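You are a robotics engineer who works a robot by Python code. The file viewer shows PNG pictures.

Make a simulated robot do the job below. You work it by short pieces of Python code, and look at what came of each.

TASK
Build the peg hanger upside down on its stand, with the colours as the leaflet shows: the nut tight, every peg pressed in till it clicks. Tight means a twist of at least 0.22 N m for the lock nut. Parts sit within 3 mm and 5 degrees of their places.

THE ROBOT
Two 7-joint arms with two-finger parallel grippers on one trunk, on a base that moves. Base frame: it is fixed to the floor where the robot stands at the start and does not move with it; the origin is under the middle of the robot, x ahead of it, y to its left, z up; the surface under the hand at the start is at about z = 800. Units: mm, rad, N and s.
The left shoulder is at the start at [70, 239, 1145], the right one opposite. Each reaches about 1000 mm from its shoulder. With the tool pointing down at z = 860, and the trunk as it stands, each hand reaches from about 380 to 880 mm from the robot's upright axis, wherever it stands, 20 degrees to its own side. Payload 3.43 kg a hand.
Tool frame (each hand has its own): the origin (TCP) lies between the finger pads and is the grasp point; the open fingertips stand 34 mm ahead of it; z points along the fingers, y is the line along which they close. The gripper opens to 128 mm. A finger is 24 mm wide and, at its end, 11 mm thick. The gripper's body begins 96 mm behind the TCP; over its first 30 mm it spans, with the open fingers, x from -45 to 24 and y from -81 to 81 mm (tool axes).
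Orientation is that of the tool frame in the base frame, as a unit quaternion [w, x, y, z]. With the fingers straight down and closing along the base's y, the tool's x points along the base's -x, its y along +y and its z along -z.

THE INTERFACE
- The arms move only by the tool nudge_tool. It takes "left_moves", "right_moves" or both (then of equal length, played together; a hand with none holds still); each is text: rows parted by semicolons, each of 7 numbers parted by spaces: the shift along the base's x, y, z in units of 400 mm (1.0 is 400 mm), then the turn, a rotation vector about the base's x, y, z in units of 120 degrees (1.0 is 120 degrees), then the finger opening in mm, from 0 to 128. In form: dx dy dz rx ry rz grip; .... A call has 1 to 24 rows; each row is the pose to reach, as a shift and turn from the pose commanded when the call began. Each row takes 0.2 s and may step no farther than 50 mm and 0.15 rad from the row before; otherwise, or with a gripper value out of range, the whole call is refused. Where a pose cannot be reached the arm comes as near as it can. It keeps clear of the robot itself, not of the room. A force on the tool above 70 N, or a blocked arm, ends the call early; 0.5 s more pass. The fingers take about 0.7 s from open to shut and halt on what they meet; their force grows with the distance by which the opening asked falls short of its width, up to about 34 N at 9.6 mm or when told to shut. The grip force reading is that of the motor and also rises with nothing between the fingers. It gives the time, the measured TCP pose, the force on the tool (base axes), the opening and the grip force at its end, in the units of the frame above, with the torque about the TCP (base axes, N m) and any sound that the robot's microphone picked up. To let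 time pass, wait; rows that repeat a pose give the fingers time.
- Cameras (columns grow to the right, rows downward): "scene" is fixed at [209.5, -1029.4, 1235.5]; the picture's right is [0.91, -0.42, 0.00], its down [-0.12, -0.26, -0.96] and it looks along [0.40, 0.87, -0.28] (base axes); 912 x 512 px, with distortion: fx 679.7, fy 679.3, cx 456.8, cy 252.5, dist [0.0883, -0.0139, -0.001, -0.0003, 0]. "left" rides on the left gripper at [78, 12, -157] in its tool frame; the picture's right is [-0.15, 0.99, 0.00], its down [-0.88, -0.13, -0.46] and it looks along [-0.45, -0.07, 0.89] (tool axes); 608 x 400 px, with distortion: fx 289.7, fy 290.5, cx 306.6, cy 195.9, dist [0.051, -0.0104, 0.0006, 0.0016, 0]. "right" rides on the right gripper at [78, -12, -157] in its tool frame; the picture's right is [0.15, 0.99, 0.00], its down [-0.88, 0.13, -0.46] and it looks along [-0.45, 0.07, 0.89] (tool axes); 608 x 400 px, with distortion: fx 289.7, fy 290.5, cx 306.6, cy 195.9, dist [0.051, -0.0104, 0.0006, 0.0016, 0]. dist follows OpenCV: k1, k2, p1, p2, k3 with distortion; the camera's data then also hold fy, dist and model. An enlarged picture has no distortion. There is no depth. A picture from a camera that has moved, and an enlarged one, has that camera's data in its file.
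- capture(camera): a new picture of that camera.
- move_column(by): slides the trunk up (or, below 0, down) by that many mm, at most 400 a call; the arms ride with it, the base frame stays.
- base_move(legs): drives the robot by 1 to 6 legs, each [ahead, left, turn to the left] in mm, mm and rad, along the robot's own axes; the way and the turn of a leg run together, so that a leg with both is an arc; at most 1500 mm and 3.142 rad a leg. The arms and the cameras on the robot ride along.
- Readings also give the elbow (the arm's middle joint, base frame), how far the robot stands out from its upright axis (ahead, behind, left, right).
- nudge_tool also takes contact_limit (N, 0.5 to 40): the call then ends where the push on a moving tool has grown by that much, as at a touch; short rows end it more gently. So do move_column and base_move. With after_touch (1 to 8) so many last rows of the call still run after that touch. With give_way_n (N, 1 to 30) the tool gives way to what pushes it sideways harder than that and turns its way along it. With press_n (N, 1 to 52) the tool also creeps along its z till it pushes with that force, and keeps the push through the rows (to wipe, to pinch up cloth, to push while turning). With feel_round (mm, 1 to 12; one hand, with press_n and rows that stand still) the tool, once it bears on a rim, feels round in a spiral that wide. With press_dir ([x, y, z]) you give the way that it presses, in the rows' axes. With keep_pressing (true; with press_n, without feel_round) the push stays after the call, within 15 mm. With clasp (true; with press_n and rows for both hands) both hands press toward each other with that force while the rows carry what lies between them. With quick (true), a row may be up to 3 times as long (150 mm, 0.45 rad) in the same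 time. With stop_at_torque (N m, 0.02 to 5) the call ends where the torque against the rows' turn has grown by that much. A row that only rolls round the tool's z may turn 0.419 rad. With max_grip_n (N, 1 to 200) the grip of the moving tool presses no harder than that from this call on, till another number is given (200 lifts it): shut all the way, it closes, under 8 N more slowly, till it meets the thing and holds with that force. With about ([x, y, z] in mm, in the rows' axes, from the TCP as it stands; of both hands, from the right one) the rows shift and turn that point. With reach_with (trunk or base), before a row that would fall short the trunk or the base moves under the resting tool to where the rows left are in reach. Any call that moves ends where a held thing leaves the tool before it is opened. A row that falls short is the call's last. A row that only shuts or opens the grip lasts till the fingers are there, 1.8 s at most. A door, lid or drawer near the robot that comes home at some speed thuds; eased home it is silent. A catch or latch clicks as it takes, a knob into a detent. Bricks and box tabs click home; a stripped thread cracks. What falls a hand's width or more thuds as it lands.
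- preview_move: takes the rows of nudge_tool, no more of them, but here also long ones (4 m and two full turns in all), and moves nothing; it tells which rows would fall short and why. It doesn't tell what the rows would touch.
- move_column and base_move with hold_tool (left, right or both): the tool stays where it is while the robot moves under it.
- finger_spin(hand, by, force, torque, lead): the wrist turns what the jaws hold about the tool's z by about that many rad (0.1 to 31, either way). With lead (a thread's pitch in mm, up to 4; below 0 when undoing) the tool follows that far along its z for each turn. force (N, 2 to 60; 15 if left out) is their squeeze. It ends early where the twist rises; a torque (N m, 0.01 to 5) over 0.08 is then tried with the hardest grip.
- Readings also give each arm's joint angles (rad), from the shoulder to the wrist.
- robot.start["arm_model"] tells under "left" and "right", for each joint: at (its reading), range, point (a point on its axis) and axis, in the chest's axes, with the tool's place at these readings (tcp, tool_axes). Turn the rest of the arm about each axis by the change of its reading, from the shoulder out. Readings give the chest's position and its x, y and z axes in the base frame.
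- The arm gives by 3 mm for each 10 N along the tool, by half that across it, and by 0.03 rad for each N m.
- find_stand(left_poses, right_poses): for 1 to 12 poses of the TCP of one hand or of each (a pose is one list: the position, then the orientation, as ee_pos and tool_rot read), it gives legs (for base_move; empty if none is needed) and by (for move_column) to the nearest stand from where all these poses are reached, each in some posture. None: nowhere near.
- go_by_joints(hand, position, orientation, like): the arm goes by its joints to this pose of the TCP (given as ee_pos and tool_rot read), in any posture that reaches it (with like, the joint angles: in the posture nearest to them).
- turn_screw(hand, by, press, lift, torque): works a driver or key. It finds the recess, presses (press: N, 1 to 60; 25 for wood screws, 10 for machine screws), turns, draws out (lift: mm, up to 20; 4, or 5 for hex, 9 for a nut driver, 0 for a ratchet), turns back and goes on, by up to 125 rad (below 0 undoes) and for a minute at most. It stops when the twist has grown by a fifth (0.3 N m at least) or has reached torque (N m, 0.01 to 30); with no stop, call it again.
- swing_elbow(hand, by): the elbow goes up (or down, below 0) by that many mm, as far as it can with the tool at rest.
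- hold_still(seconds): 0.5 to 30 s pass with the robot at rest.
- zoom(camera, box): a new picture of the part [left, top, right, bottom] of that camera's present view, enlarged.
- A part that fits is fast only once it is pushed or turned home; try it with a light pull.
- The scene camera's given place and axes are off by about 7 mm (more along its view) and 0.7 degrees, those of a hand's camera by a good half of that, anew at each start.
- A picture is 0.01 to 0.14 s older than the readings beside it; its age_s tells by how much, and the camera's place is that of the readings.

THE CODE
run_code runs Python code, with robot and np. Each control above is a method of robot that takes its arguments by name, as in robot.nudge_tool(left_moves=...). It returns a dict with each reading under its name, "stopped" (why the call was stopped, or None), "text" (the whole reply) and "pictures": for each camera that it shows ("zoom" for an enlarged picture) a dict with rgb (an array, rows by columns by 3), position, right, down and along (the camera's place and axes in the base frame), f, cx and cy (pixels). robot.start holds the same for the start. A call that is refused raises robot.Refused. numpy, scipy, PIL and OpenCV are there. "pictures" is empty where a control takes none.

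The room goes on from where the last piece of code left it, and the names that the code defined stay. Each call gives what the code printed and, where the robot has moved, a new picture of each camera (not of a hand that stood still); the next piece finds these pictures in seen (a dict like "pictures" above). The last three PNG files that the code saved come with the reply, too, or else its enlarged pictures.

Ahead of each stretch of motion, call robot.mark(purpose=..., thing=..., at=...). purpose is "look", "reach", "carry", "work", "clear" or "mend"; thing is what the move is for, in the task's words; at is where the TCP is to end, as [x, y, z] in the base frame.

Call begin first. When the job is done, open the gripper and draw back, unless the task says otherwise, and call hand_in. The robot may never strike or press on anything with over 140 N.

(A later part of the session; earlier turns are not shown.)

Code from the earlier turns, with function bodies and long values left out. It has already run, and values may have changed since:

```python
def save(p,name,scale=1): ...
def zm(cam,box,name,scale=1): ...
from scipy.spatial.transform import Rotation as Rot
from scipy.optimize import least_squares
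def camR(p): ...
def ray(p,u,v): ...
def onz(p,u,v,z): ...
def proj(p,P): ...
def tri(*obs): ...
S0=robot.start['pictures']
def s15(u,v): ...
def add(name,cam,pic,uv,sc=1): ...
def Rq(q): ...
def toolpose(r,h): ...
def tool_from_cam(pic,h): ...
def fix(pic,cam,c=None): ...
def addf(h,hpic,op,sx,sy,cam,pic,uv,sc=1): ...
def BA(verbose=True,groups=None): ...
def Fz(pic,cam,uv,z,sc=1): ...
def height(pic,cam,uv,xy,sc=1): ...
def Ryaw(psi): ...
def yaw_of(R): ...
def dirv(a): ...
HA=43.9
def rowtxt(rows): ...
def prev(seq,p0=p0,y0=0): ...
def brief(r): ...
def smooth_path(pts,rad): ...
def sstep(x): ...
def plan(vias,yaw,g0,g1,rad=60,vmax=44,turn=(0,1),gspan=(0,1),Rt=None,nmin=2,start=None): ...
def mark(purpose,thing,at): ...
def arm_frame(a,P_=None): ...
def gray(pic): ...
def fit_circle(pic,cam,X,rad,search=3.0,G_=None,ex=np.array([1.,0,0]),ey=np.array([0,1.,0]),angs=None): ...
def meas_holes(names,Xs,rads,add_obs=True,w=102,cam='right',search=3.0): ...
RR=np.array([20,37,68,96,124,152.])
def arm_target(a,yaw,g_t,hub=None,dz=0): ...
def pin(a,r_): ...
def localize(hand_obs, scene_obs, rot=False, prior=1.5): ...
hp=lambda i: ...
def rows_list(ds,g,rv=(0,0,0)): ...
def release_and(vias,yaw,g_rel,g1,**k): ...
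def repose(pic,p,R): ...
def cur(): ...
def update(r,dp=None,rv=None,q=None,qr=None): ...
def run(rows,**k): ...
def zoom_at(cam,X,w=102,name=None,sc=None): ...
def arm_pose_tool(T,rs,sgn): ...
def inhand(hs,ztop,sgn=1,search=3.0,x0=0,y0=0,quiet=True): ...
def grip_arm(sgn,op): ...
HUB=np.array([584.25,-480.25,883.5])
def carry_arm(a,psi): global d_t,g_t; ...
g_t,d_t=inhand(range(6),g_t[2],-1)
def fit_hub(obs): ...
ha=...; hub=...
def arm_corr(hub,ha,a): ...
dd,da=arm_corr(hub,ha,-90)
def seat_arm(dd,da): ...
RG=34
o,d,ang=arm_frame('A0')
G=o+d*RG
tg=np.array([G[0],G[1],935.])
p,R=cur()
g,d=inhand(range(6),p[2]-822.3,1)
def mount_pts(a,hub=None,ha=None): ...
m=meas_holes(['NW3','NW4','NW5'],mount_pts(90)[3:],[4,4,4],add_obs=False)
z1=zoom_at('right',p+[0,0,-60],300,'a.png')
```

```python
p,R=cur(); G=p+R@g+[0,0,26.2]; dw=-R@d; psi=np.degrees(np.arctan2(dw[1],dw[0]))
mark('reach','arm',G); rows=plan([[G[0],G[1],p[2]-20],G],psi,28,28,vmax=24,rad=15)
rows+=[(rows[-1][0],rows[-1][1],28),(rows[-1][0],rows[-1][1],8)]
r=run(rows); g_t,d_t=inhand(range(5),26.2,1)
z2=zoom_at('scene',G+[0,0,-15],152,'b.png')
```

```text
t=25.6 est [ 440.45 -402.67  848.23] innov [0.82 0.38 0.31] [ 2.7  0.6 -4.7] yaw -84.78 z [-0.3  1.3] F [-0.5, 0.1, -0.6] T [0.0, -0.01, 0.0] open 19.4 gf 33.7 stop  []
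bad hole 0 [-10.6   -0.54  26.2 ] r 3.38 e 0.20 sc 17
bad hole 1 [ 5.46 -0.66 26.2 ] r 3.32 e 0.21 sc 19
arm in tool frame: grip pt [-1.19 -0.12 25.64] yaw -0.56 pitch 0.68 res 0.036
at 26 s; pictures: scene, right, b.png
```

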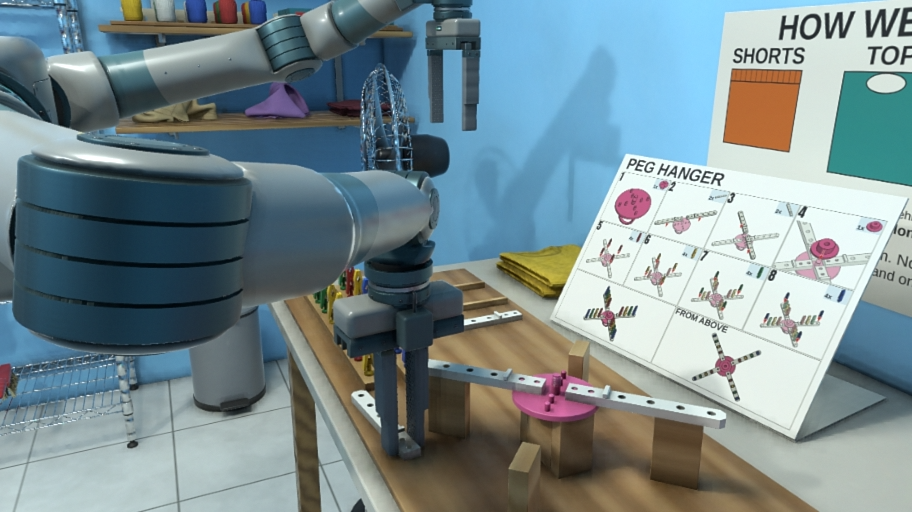

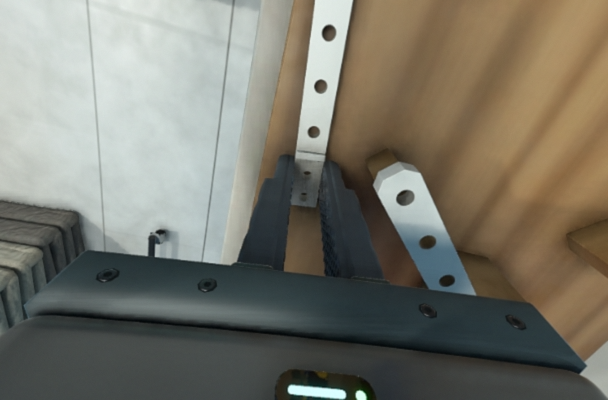

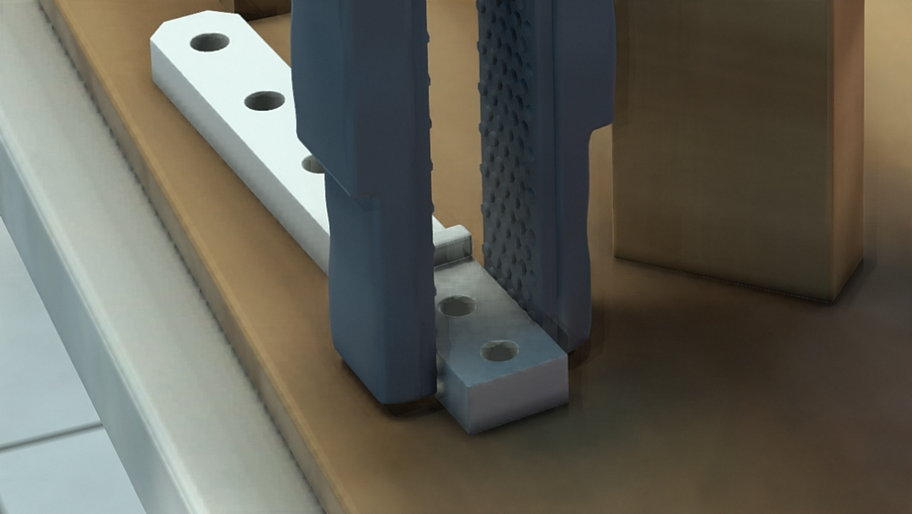

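```python
g_t=np.array([-1.3,-0.15,26.2])
psi=HA-180+0.3
tg=arm_target(HA,psi,g_t,dz=13); p,R=cur()
mark('carry','arm',tg-[0,0,13])
r=run(plan([[p[0],p[1],995],[tg[0],tg[1],995],tg],psi,8,8,rad=50,turn=(0.3,0.9)))
g_t,d_t=inhand(range(5),g_t[2],1,x0=-1.3)
m=meas_holes(['NW2','NW3','NW4','NW5','SE2','SE3','SE4','SE5'],mount_pts(90)[2:]+mount_pts(-90)[2:],[4]*8,add_obs=False)
z1=zoom_at('right',HUB+[10,10,12],150,'a.png')
z2=zoom_at('scene',HUB+[15,10,8],152,'b.png')
```

```text
t=29.2 est [ 609.75 -455.4   932.74] innov [-0.06  0.88  0.07] [-0.1  4.4  3.2] yaw -135.70 z [-2.4 -0.1] F [0.9, -0.3, -0.4] T [-0.01, -0.03, 0.01] open 19.4 gf 33.9 stop  []
bad hole 1 [ 1.43 -0.2  26.2 ] r 3.52 e 0.17 sc 19
arm in tool frame: grip pt [-1.31 -0.16 25.98] yaw -0.59 pitch 0.61 res 0.067
NW2 [ 537.11 -431.02  893.5 ] d [0.01 0.23] r 4.07 e 0.03 sc 60
NW3 [ 517.64 -410.82  893.5 ] d [-0.04  0.26] r 4.07 e 0.02 sc 60
NW4 [ 498.17 -390.65  893.5 ] d [-0.1   0.25] r 4.08 e 0.02 sc 60
NW5 [ 478.76 -370.49  893.5 ] d [-0.09  0.23] r 4.06 e 0.02 sc 60
SE2 [ 631.38 -529.83  893.5 ] d [-0.02 -0.59] r 4.04 e 0.03 sc 60
SE3 [ 650.81 -550.24  893.5 ] d [-0.01 -0.82] r 4.04 e 0.03 sc 60
SE4 [ 670.29 -570.65  893.5 ] d [ 0.06 -1.05] r 4.04 e 0.03 sc 60
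SE5 [ 689.76 -591.05  893.5 ] d [ 0.11 -1.28] r 4.04 e 0.03 sc 60
at 29 s; pictures: scene, right, a.png, b.png
```

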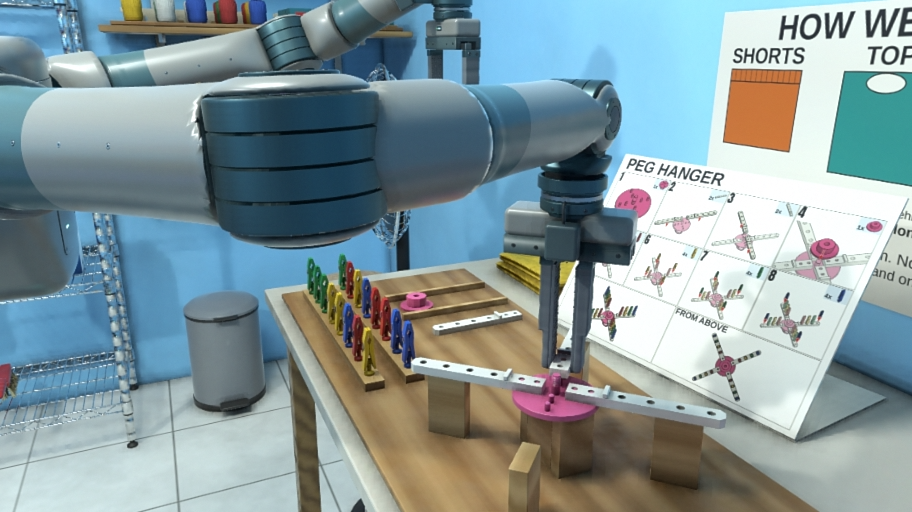

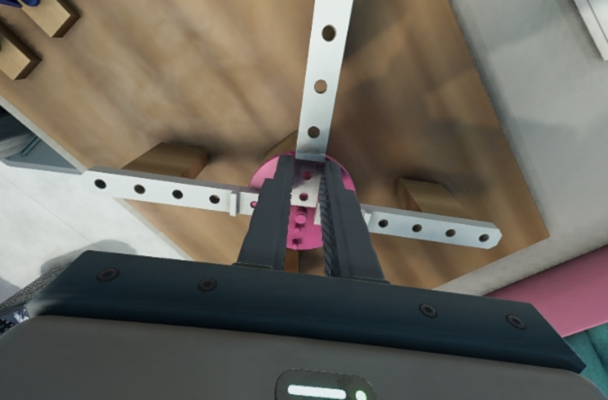

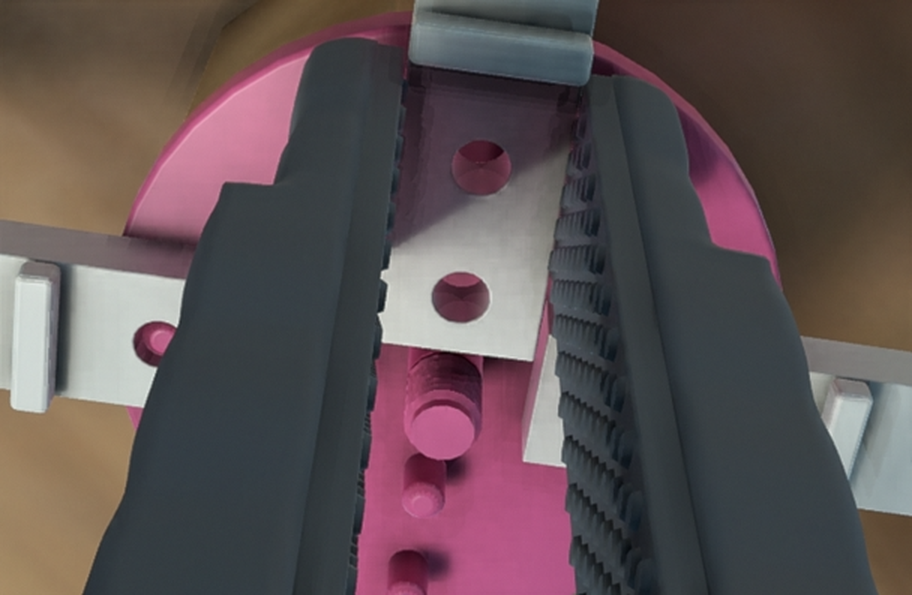

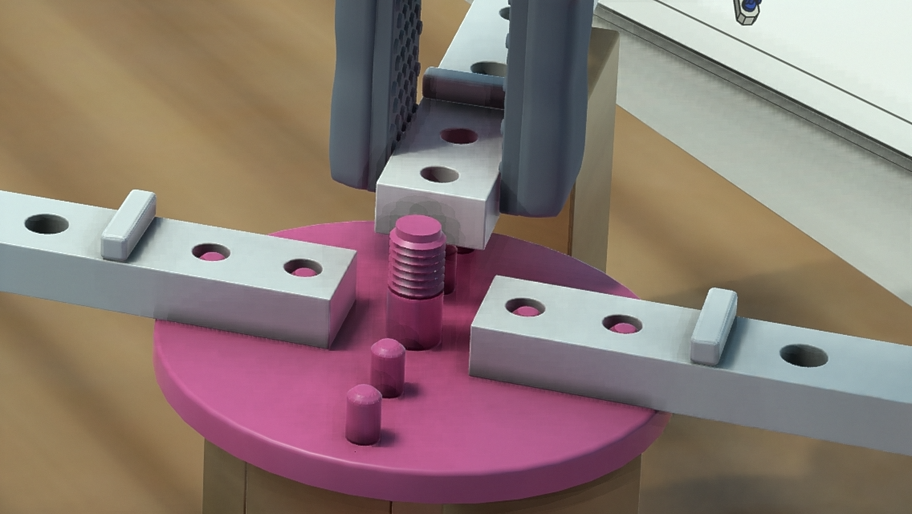

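```python
def obs_from(m,base):
    pic=repose(dict(S0['right']),*cur()); F=fix(pic,'right'); return [(pic,tuple(proj(F,v)[0]),base[k[:2]],RR[int(k[2])],10) for k,v in m.items()]
BASE={'NE':0,'NW':90,'SW':180,'SE':-90}
hub,ha=fit_hub(obs_from(m,BASE)+[(z1,s15(442,430),0,0,22.5),(z1,s15(422,500),180,20,9.2)])
dd,da=arm_corr(hub,ha,0)
hp=lambda i: g_t+d_t*(RR[i]-RG)
p,R=cur();print(proj(fix(z2,'scene'),[p+R@hp(0),p+R@hp(1),hub+[0,0,22.5]]),'seen (439.5,174.5),(459,135.5),(418,222)')
if np.linalg.norm(dd[:2])<2:
    r=seat_arm(dd,da*0.7)
    z2=zoom_at('scene',HUB+[15,10,8],152,'b.png')
    z1=zoom_at('right',HUB+[15,15,12],150,'a.png')
```

```text
hub [ 584.68 -480.14  884.15   43.72] res [0.19 0.19 0.26 0.36 0.21 0.23 0.25 0.3  0.8  0.93]
corr [  0.63  -0.46 -12.68] -1.175805180153077
[[442.92 171.32]
 [462.15 133.45]
 [419.54 220.48]] seen (439.5,174.5),(459,135.5),(418,222)
t=31.2 est [ 610.22 -456.11  920.57] innov [-0.35 -0.53  4.03] [ 3.2  0.7 -1.7] yaw -136.58 z [-2.8  1.7] F [0.3, 0.5, 1.7] T [-0.06, 0.03, 0.01] open 19.4 gf 34.2 stop stopped in row 6 (right hand): the force on the tool changed by as much as was asked; the  []
at 31 s; pictures: scene, right, b.png, a.png
```

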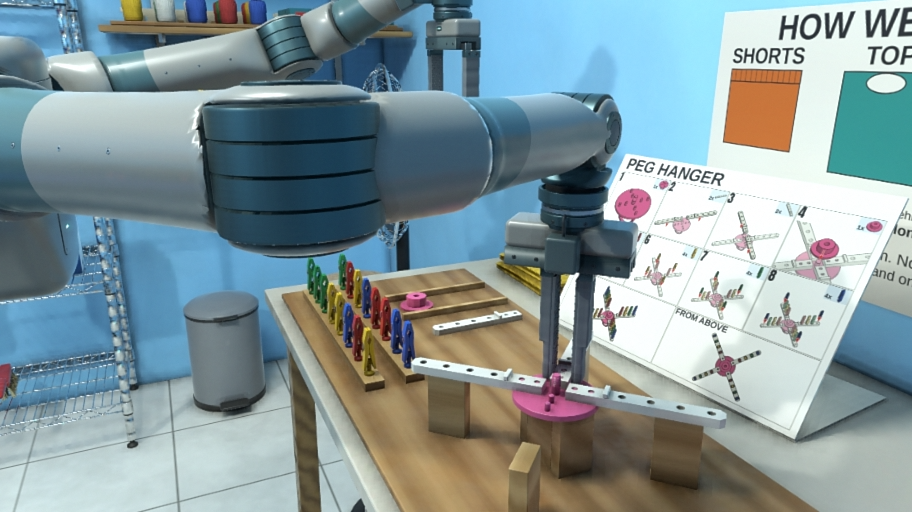

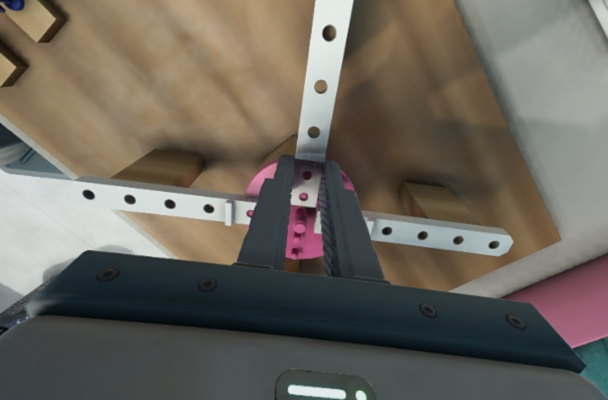

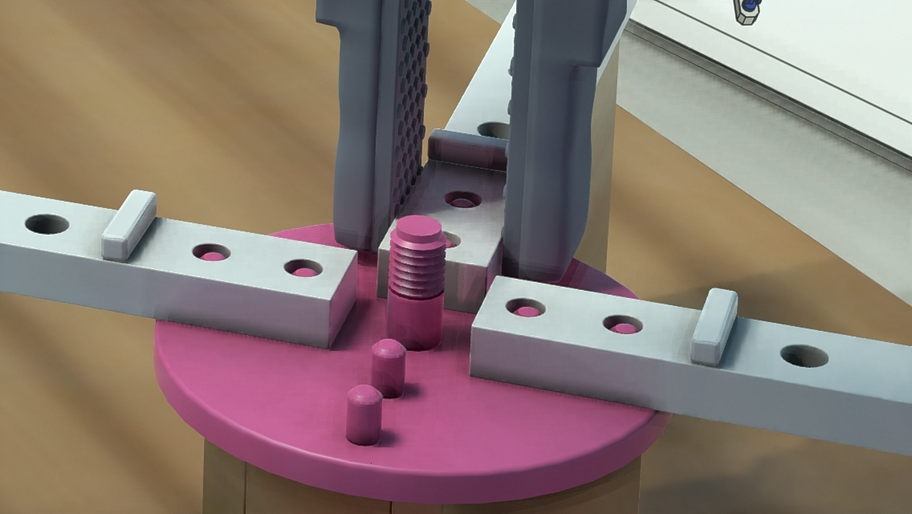

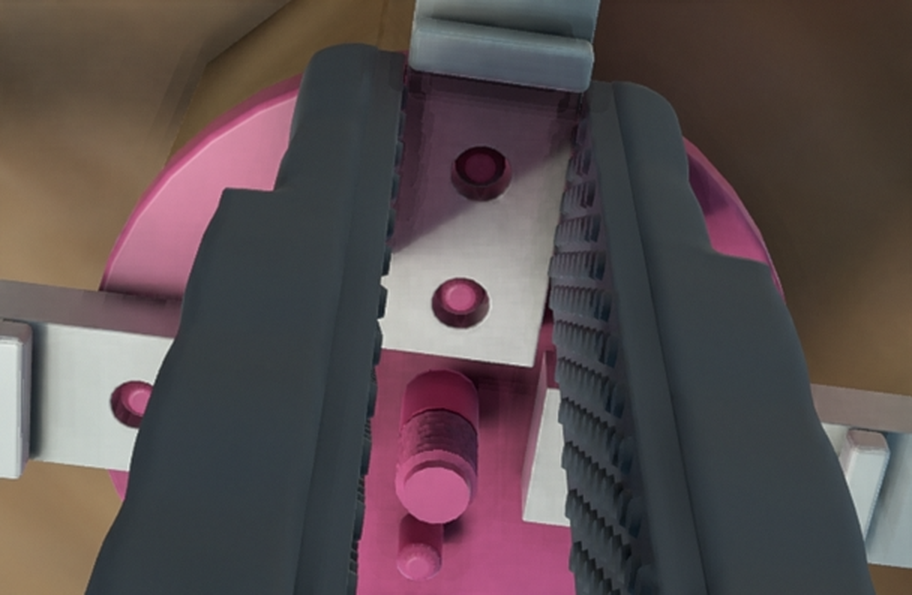

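```python
p,R=cur()
mark('clear','arm',p+[0,0,30])
run([(np.zeros(3),np.zeros(3),27)])
RG=70
o,d,ang=arm_frame('A3'); G=o+d*RG; p,R=cur(); print(G,ang)
mark('reach','arm',[G[0],G[1],848])
tg=np.array([G[0],G[1],870.])
r=run(plan([[p[0],p[1],975],[tg[0],tg[1],960],tg],ang,27,34,rad=70,turn=(0.12,0.85),gspan=(.3,.7)))
p,R=cur(); g,d=inhand(range(5),p[2]-822.3,-1,search=4)
print(p+R@g,G)
if np.linalg.norm(g[:2])<5:
    g_t,d_t=grip_arm(-1,34)
z2=zoom_at('scene',HUB+[15,10,8],152,'b.png')
```

```text
t=32.0 est [ 610.04 -456.21  920.43] innov [-0.53 -0.28 -0.28] [ 1.8  0.9 -0.9] yaw -136.59 z [-3.1  2.3] F [-0.1, 0.0, 0.0] T [-0.03, -0.04, 0.01] open 27.2 gf 0.1 stop  []
[ 686.9  -131.15  822.32] -179.5351415903657
t=35.3 est [ 686.47 -130.59  868.68] innov [-0.74  0.97 -2.16] [-6.6  2.8 -1.6] yaw -179.59 z [-1.6 -3.9] F [0.9, 0.5, 0.2] T [-0.01, -0.02, -0.01] open 34.5 gf 0.0 stop  []
arm in tool frame: grip pt [ 1.06  0.86 45.92] yaw -0.11 pitch -0.18 res 0.031
[ 687.46 -131.62  822.77] [ 686.9  -131.15  822.32]
arm in tool frame: grip pt [ 1.08  0.86 45.88] yaw -0.1 pitch -0.2 res 0.032
t=36.6 est [ 687.78 -131.54  849.12] innov [0.73 0.19 0.27] [ 2.7  1.6 -4.2] yaw -179.59 z [-0.6  1.1] F [0.7, -0.5, 0.0] T [0.01, -0.01, 0.04] open 19.4 gf 33.6 stop  []
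arm in tool frame: grip pt [ 0.07 -0.18 26.75] yaw -0.07 pitch -0.15 res 0.036
at 37 s; pictures: scene, right, b.png
```

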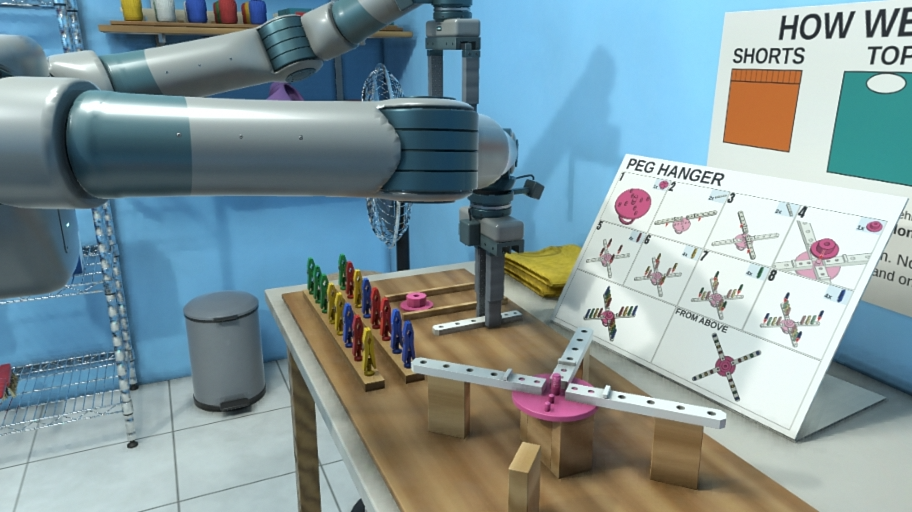

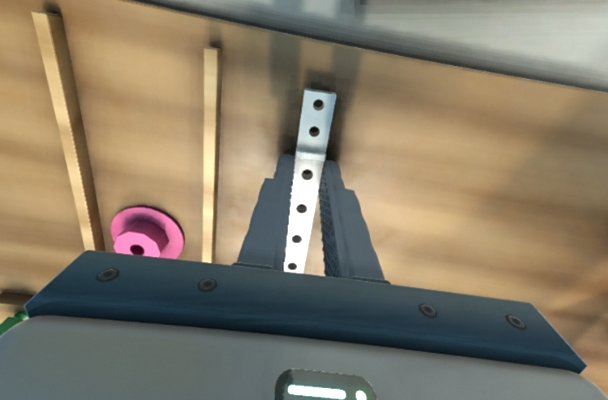

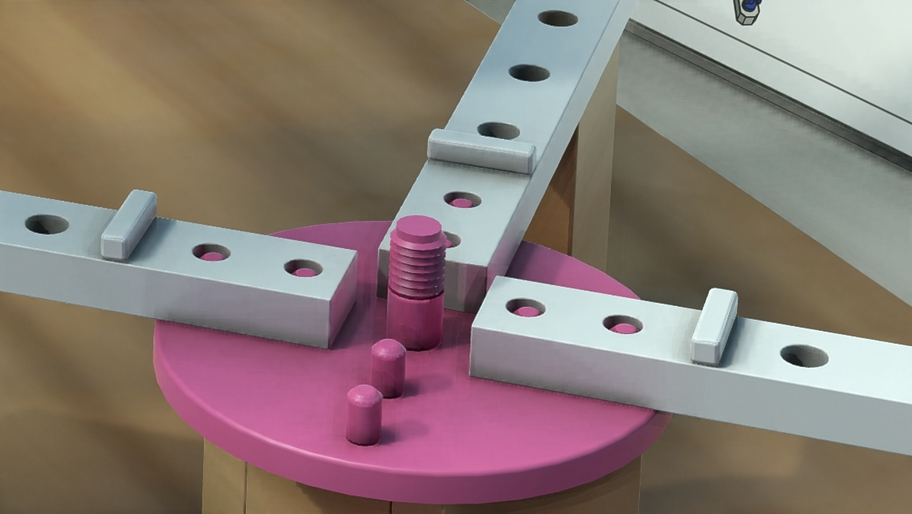

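```python
HUB=np.array([584.4,-480.2,883.6]); HA=43.8
r=carry_arm(HA+180,HA-180)
g_t,d_t=inhand(range(6),g_t[2],-1)
m=meas_holes(['NW2','NW3','NW4','NW5','SE2','SE3','SE4','SE5'],mount_pts(90)[2:]+mount_pts(-90)[2:],[4]*8,add_obs=False)
z1=zoom_at('right',HUB+[-3,-3,12],150,'a.png')
z2=zoom_at('scene',HUB+[-10,-10,8],152,'b.png')
```

```text
t=40.5 est [ 534.04 -529.    933.97] innov [ 0.16 -0.29  1.03] [-1.7  2.   1.4] yaw -135.95 z [-1.2 -1. ] F [0.2, 0.1, -0.3] T [0.0, 0.0, 0.0] open 19.4 gf 33.6 stop  []
bad hole 2 [ 1.78 -0.18 26.75] r 3.98 e 0.17 sc 17
arm in tool frame: grip pt [-0.14 -0.22 27.44] yaw -0.04 pitch 0.11 res 0.031
NW2 [ 537.02 -430.99  893.6 ] d [-0.31  0.13] r 4.09 e 0.02 sc 60
NW3 [ 517.49 -410.85  893.6 ] d [-0.46  0.06] r 4.08 e 0.02 sc 60
NW4 [ 498.04 -390.74  893.6 ] d [-0.53 -0.04] r 4.08 e 0.02 sc 60
NW5 [ 478.55 -370.64  893.6 ] d [-0.65 -0.15] r 4.06 e 0.04 sc 60
SE2 [ 631.33 -529.3   893.6 ] d [-0.13 -0.02] r 4.03 e 0.02 sc 60
SE3 [ 650.79 -549.53  893.6 ] d [-0.06 -0.04] r 4.03 e 0.03 sc 60
SE4 [ 670.24 -569.81  893.6 ] d [ 0.01 -0.11] r 4.03 e 0.02 sc 60
SE5 [ 689.66 -590.06  893.6 ] d [ 0.05 -0.15] r 4.02 e 0.04 sc 60
at 41 s; pictures: scene, right, a.png, b.png
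```

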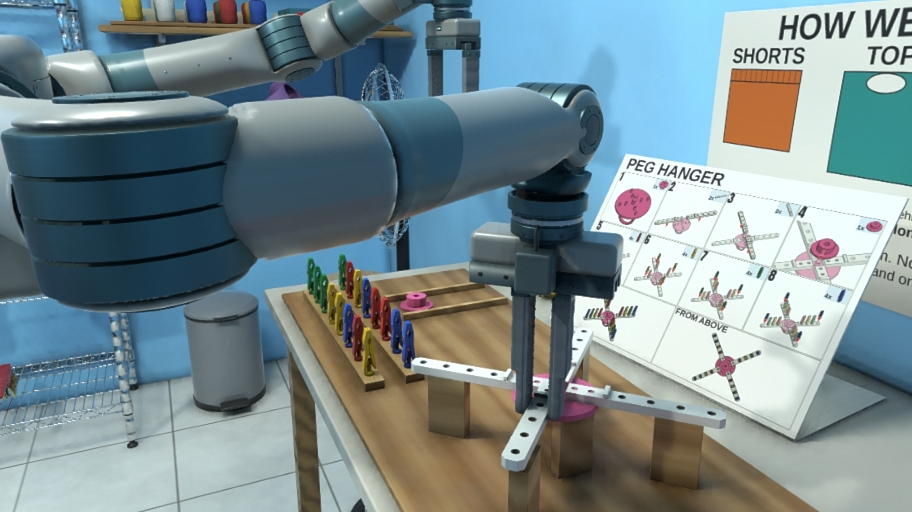

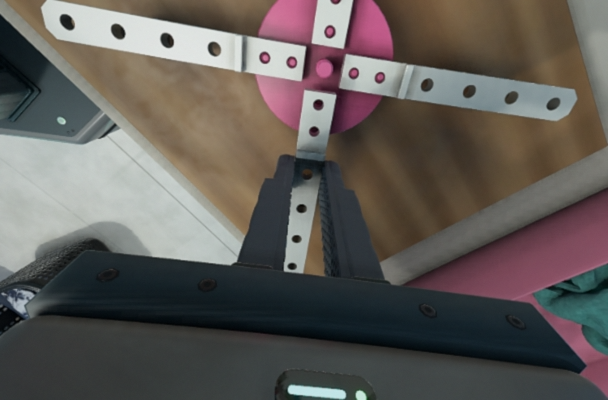

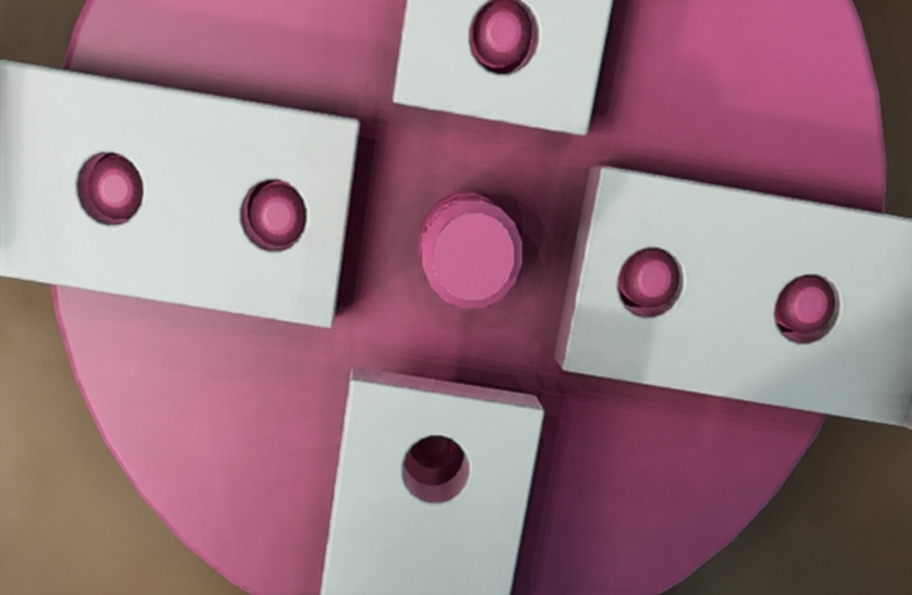

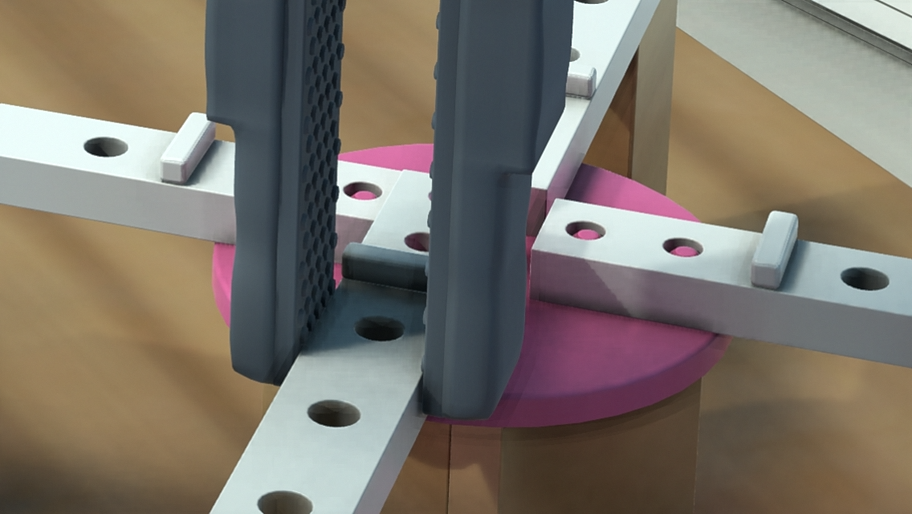

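```python
hub,ha=fit_hub([(z1,s15(113,188),90,37,9.2),(z1,s15(277,215),90,20,9.2),(z1,s15(653,279),-90,20,9.2),(z1,s15(809,305),-90,37,9.2),(z1,s15(504,32),0,20,9.2),(z1,s15(473,251),0,0,22.5)])
dd,da=arm_corr(hub,ha,180)
if np.linalg.norm(dd[:2])<2:
    r=seat_arm(dd,da)
    z1=zoom_at('right',HUB+[-8,-8,12],190,'a.png')
```

```text
hub [ 584.7  -480.05  883.9    43.79] res [0.18 0.07 0.09 0.04 0.21 0.47]
corr [  0.4    0.47 -12.49] -0.2975482127244504
t=42.6 est [ 535.12 -528.77  921.45] innov [ 1.39 -0.49  3.48] [0.7 0.3 6.4] yaw -136.05 z [-1.4 -0.6] F [-0.1, 0.2, 0.5] T [0.03, -0.03, -0.01] open 19.4 gf 34.0 stop stopped in row 6 (right hand): the force on the tool changed by as much as was asked; the  []
at 43 s; pictures: scene, right, a.png
```

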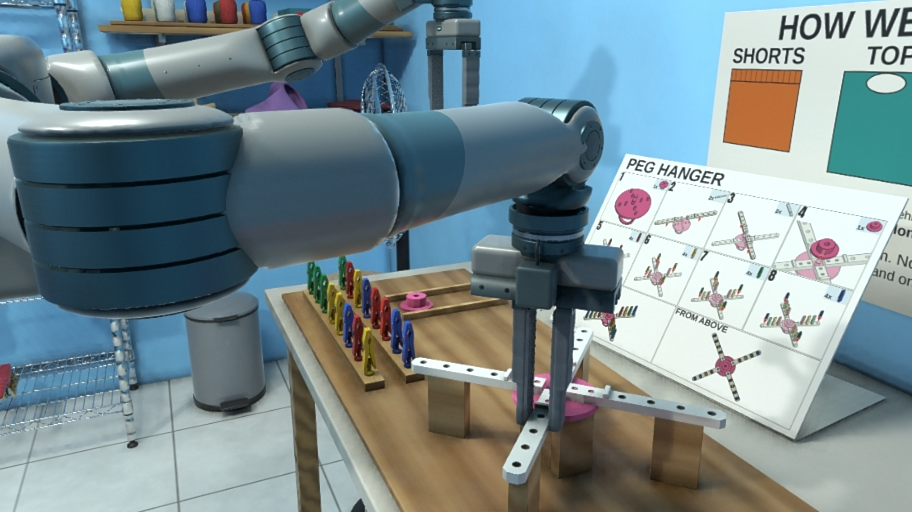

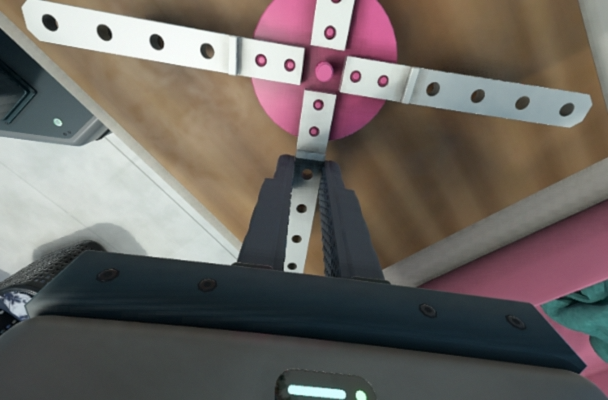

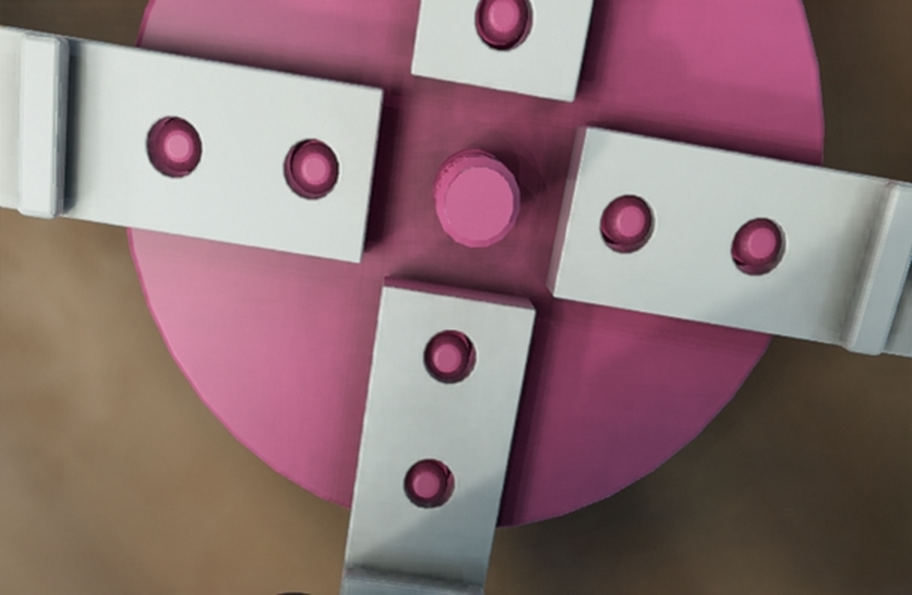

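```python
p,R=cur()
mark('clear','arm',p+[0,0,30])
run([(np.zeros(3),np.zeros(3),28)])
p,R=cur(); NUT=np.array([611.4,-12.6,832.4])
mark('reach','lock nut',[NUT[0],NUT[1],852.5])
tg=np.array([NUT[0],NUT[1],878.])
r=run(plan([[p[0],p[1],980],[tg[0],tg[1],945],tg],-92.5,28,46,rad=60,turn=(0.1,0.7),gspan=(.2,.7)))
z1=zoom_at('right',NUT,150,'a.png')
z2=zoom_at('scene',NUT,152,'b.png')
```

```text
t=43.1 est [ 535.02 -529.    920.92] innov [-0.3  -0.68 -1.03] [2.9 1.7 2.5] yaw -136.00 z [-2.   0.4] F [0.7, 0.6, 0.4] T [0.03, -0.02, 0.01] open 28.2 gf 0.0 stop  []
t=46.9 est [611.8  -11.98 880.99] innov [0.69 1.06 3.11] [ 4.  -0.1 -2.5] yaw -92.58 z [0.1 2.4] F [0.3, 0.1, 0.3] T [0.02, 0.02, -0.01] open 45.2 gf 0.1 stop  []
at 47 s; pictures: scene, right, a.png, b.png
```

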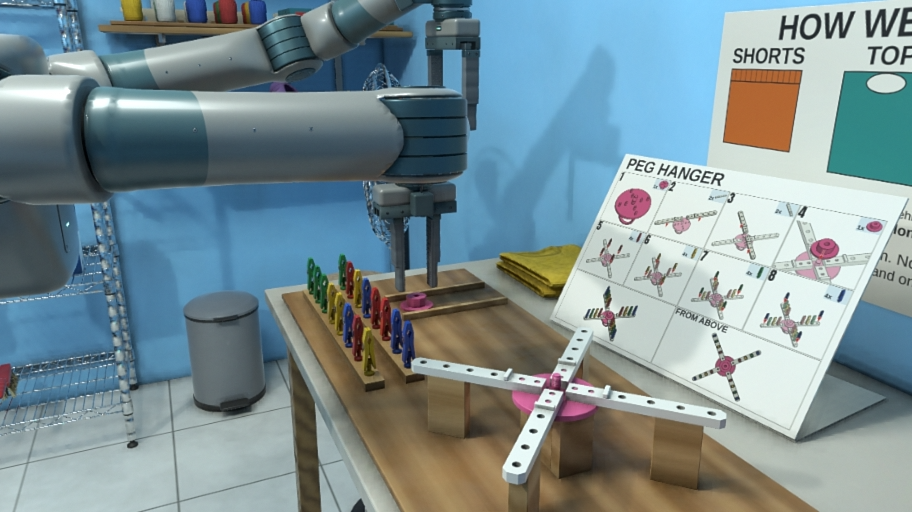

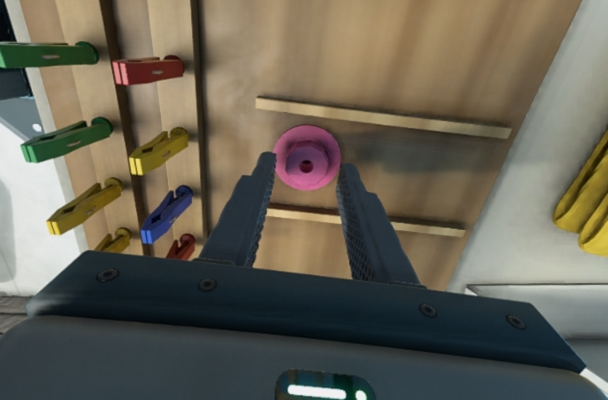

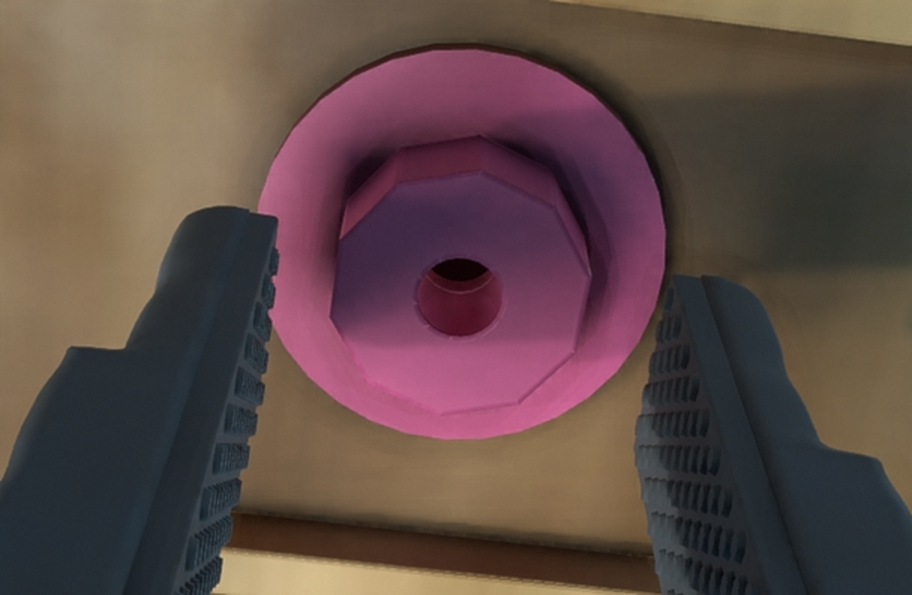

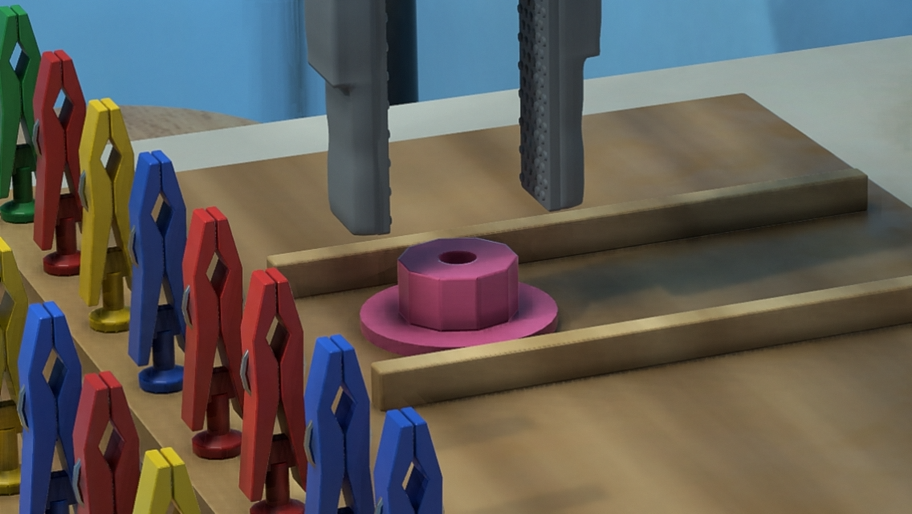

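```python
V=np.array([Fz(z1,'right',uv,832.4,1.5) for uv in [(484,173),(555,203),(590,273),(576,352),(517,404),(440,414),(366,383),(331,317),(338,240),(400,184)]])
c=V.mean(0); print(c,np.linalg.norm(V-c,axis=1).mean(),np.degrees(np.arctan2(*(V-c)[:,1::-1].T))%36,Fz(z1,'right',(459,296),832.4,1.5))
p,R=cur()
for sx,sy in [(-1,-1),(-1,1),(1,1)]: print(sx,sy,proj(fix(z2,'scene'),p+R@np.array([11.77*sx,(22.6+1.1)*sy,34.2])))
print(proj(fix(z2,'scene'),[NUT,c]))
```

```text
[611.51 -12.26 832.4 ] 17.002491973874392 [13.51 16.32 16.89 14.96 14.49 15.08 14.65 15.71 15.62 14.36] [611.43 -12.21 832.4 ]
-1 -1 [[388.4  233.27]]
-1 1 [[549.42 210.93]]
1 1 [[520.72 185.1 ]]
[[456.22 257.94]
 [456.16 257.5 ]]
at 47 s; pictures: none, as the robot has not moved
```

```python
G=np.array([611.48,-12.25,852.6]); mark('reach','lock nut',G)
rows=plan([G],-92.8,45,45,vmax=12); rows+=[(rows[-1][0],rows[-1][1],45),(rows[-1][0],rows[-1][1],20)]
r=run(rows)
z1=zoom_at('right',NUT,150,'a.png')
```

```text
t=48.7 est [611.44 -12.28 851.74] innov [-0.08 -0.06 -1.64] [-2.2  3.7 -5. ] yaw -92.92 z [-1.6 -0.9] F [0.6, 1.0, 0.2] T [-0.02, -0.04, 0.02] open 30.6 gf 34.0 stop  []
at 49 s; pictures: scene, right, a.png
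```

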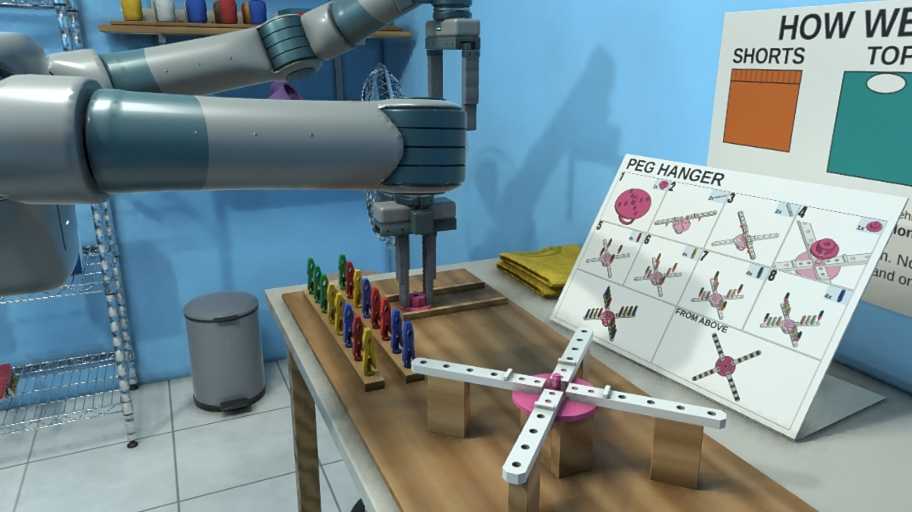

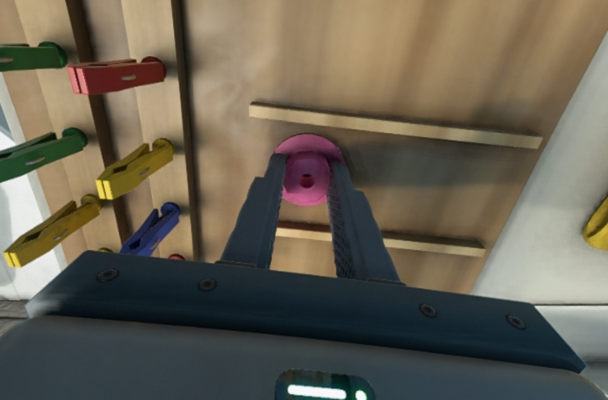

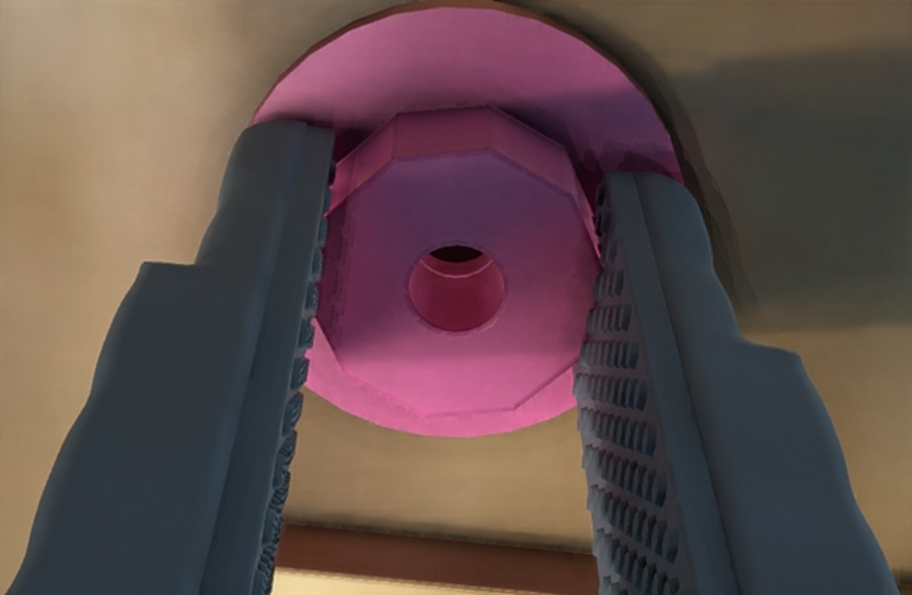

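```python
p,R=cur()
V=np.array([Fz(z1,'right',uv,832.4,1.5) for uv in [(491,151),(572,197),(516,411),(426,417),(340,381),(397,159)]]); c=Fz(z1,'right',(457,288),832.4,1.5)
print(np.linalg.norm(V-c,axis=1),np.degrees(np.arctan2(*(V-c)[:,1::-1].T))%36); n_t=R.T@(c-p); print(n_t)
HUB=np.array([584.55,-480.15,883.6])
tg=HUB+[0,0,22.5+4+20]-Ryaw(-92.9)@n_t
mark('carry','lock nut',tg-[0,0,6])
r=run(plan([[p[0],p[1],975],[tg[0],tg[1],990],tg],-92.9,20,20,rad=70))
L=['NW2','NW3','NW4','NE2','NE3','NE4','SE2','SW2']
m=meas_holes(L,[mount_pts(BASE[k[:2]])[int(k[2])] for k in L],[4]*8,add_obs=False)
z1=zoom_at('right',HUB+[0,0,40],170,'a.png')
z2=zoom_at('scene',HUB+[0,0,20],152,'b.png')
```

```text
[16.83 16.85 17.33 17.09 18.13 16.82] [10.93 10.68 11.3  11.33 10.8  10.66]
[ 0.66  0.   19.34]
t=52.3 est [ 585.06 -480.37  947.92] innov [ 0.93  0.75 -2.49] [-0.   0.1 -1.1] yaw -92.94 z [-0. -0.] F [0.9, 1.2, -0.3] T [-0.01, -0.03, -0.03] open 30.6 gf 33.8 stop  []
NW2 [ 536.62 -431.69  893.6 ] d [-0.87 -0.62] r 4.08 e 0.02 sc 60
NW3 [ 516.98 -411.63  893.6 ] d [-1.13 -0.77] r 4.08 e 0.03 sc 60
NW4 [ 497.35 -391.55  893.6 ] d [-1.37 -0.9 ] r 4.09 e 0.02 sc 60
NE2 [ 633.56 -433.77  893.6 ] d [-0.07 -0.68] r 4.05 e 0.02 sc 60
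NE3 [ 653.84 -414.29  893.6 ] d [-0.   -0.59] r 4.05 e 0.02 sc 60
NE4 [ 674.1  -394.74  893.6 ] d [ 0.05 -0.41] r 4.05 e 0.02 sc 60
SE2 [ 631.45 -531.55  893.6 ] d [-0.17 -2.32] r 3.97 e 0.26 sc 2
SW2 [ 535.74 -528.7   893.6 ] d [ 0.27 -1.48] r 4.00 e 0.30 sc 17
at 52 s; pictures: scene, right, a.png, b.png
```

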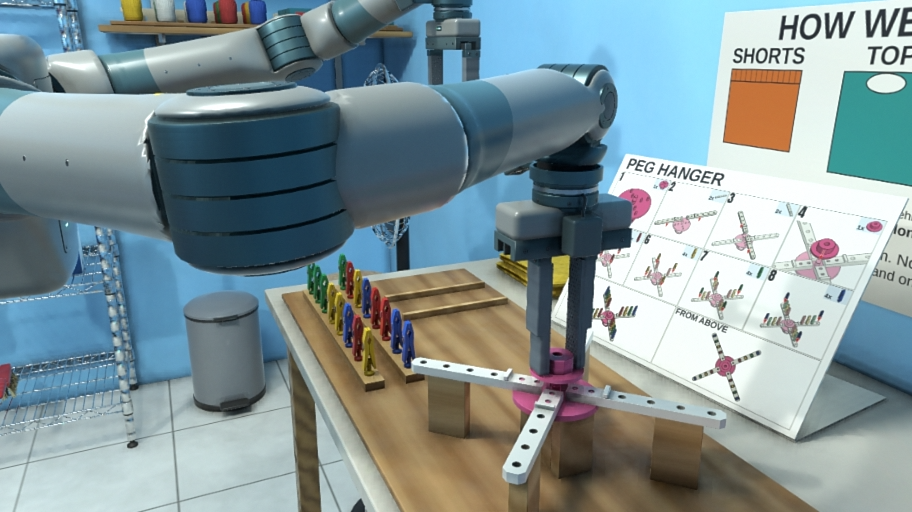

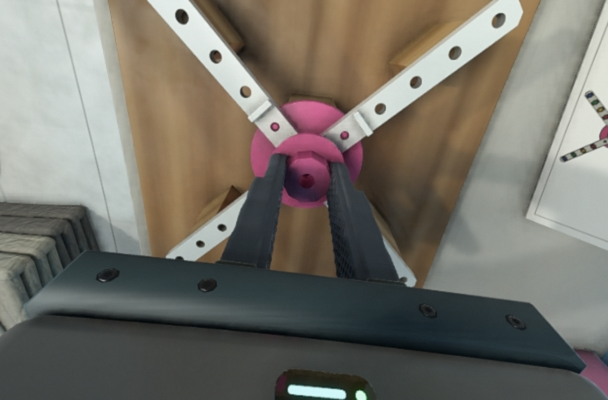

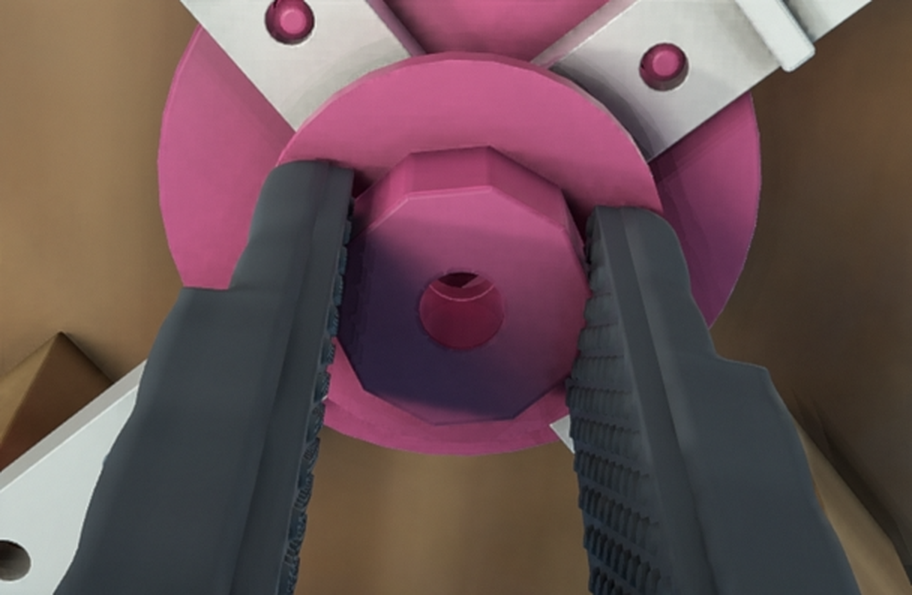

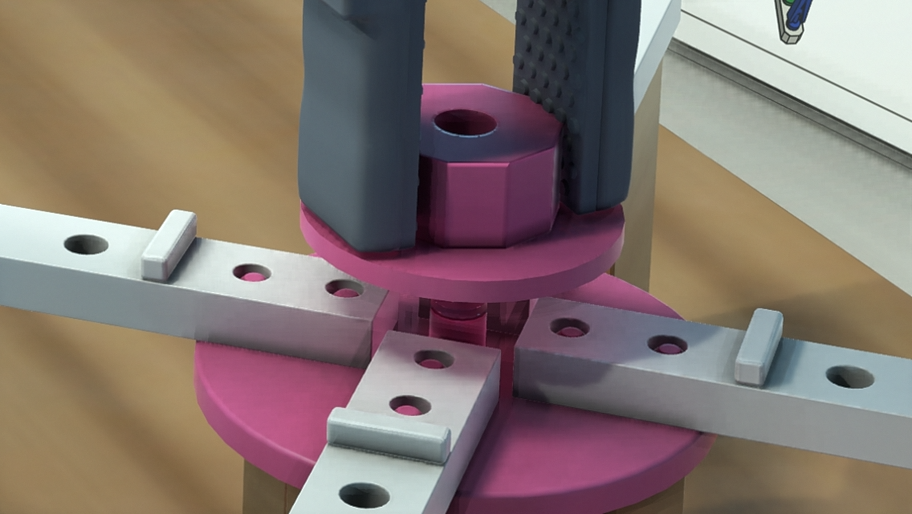

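```python
m={k:v for k,v in m.items() if k[0]=='N'}
hub,ha=fit_hub(obs_from(m,BASE)+[(z1,s15(291,17),90,37,9.2),(z1,s15(662,62),0,37,9.2)])
p,R=cur()
print('nut in hand',R.T@(Fz(z1,'right',(461,310),p[2]-19.34,1.5)-p))
o1,d1=ray(fix(z1,'right'),*s15(461,310))
# scene camera, relative to the hub (pins seen in both)
print('scene pred pins',proj(fix(z2,'scene'),[hub+r_*dirv(ha+a)+[0,0,10] for a,r_ in [(90,37),(90,20),(-90,20),(-90,37),(180,20),(180,37)]]).round(1).tolist(),'seen 252,272 344,288 570,327 667,344 433,359 410,405')
print('scene pred nut',proj(fix(z2,'scene'),[p+R@n_t,p+R@n_t-[0,0,18],hub+[0,0,6]]).round(1).tolist(),'seen 465,123 ; 462,y ; 458,y')
print('nut - stud',p+R@n_t-[0,0,20]-(hub+[0,0,22.5]))
```

```text
hub [ 584.11 -480.58  884.89   43.92] res [0.13 0.21 0.41 0.19 0.24 0.21 0.59 0.35]
nut in hand [ 0.67 -0.16 19.34]
scene pred pins [[251.8, 268.8], [345.1, 284.7], [570.8, 323.4], [669.5, 340.3], [429.8, 355.9], [405.6, 402.2]] seen 252,272 344,288 570,327 667,344 433,359 410,405
scene pred nut [[466.8, 124.0], [462.6, 219.0], [456.0, 324.6]] seen 465,123 ; 462,y ; 458,y
nut - stud [1.   0.87 1.19]
at 52 s; pictures: none, as the robot has not moved
```

```python
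dx,dy=-0.75,-0.85
mark('carry','lock nut',p+[dx,dy,-6])
r=run(rows_list([[dx,dy,-0.3],[dx,dy,-1.5],[dx,dy,-4],[dx,dy,-7],[dx,dy,-10],[dx,dy,-13]],20),contact_limit=5)
z2=zoom_at('scene',HUB+[0,0,20],152,'b.png')
z1=zoom_at('right',HUB+[0,0,40],170,'a.png')
```

```text
t=54.3 est [ 584.7  -481.57  939.06] innov [ 0.8  -0.72  4.16] [ 2.1 -6.4 -2.3] yaw -93.01 z [3.4 1.1] F [3.0, -0.5, -1.2] T [-0.03, -0.15, 0.03] open 30.6 gf 34.0 stop stopped in row 6 (right hand): the force on the tool changed by as much as was asked; the  []
at 54 s; pictures: scene, right, b.png, a.png
```

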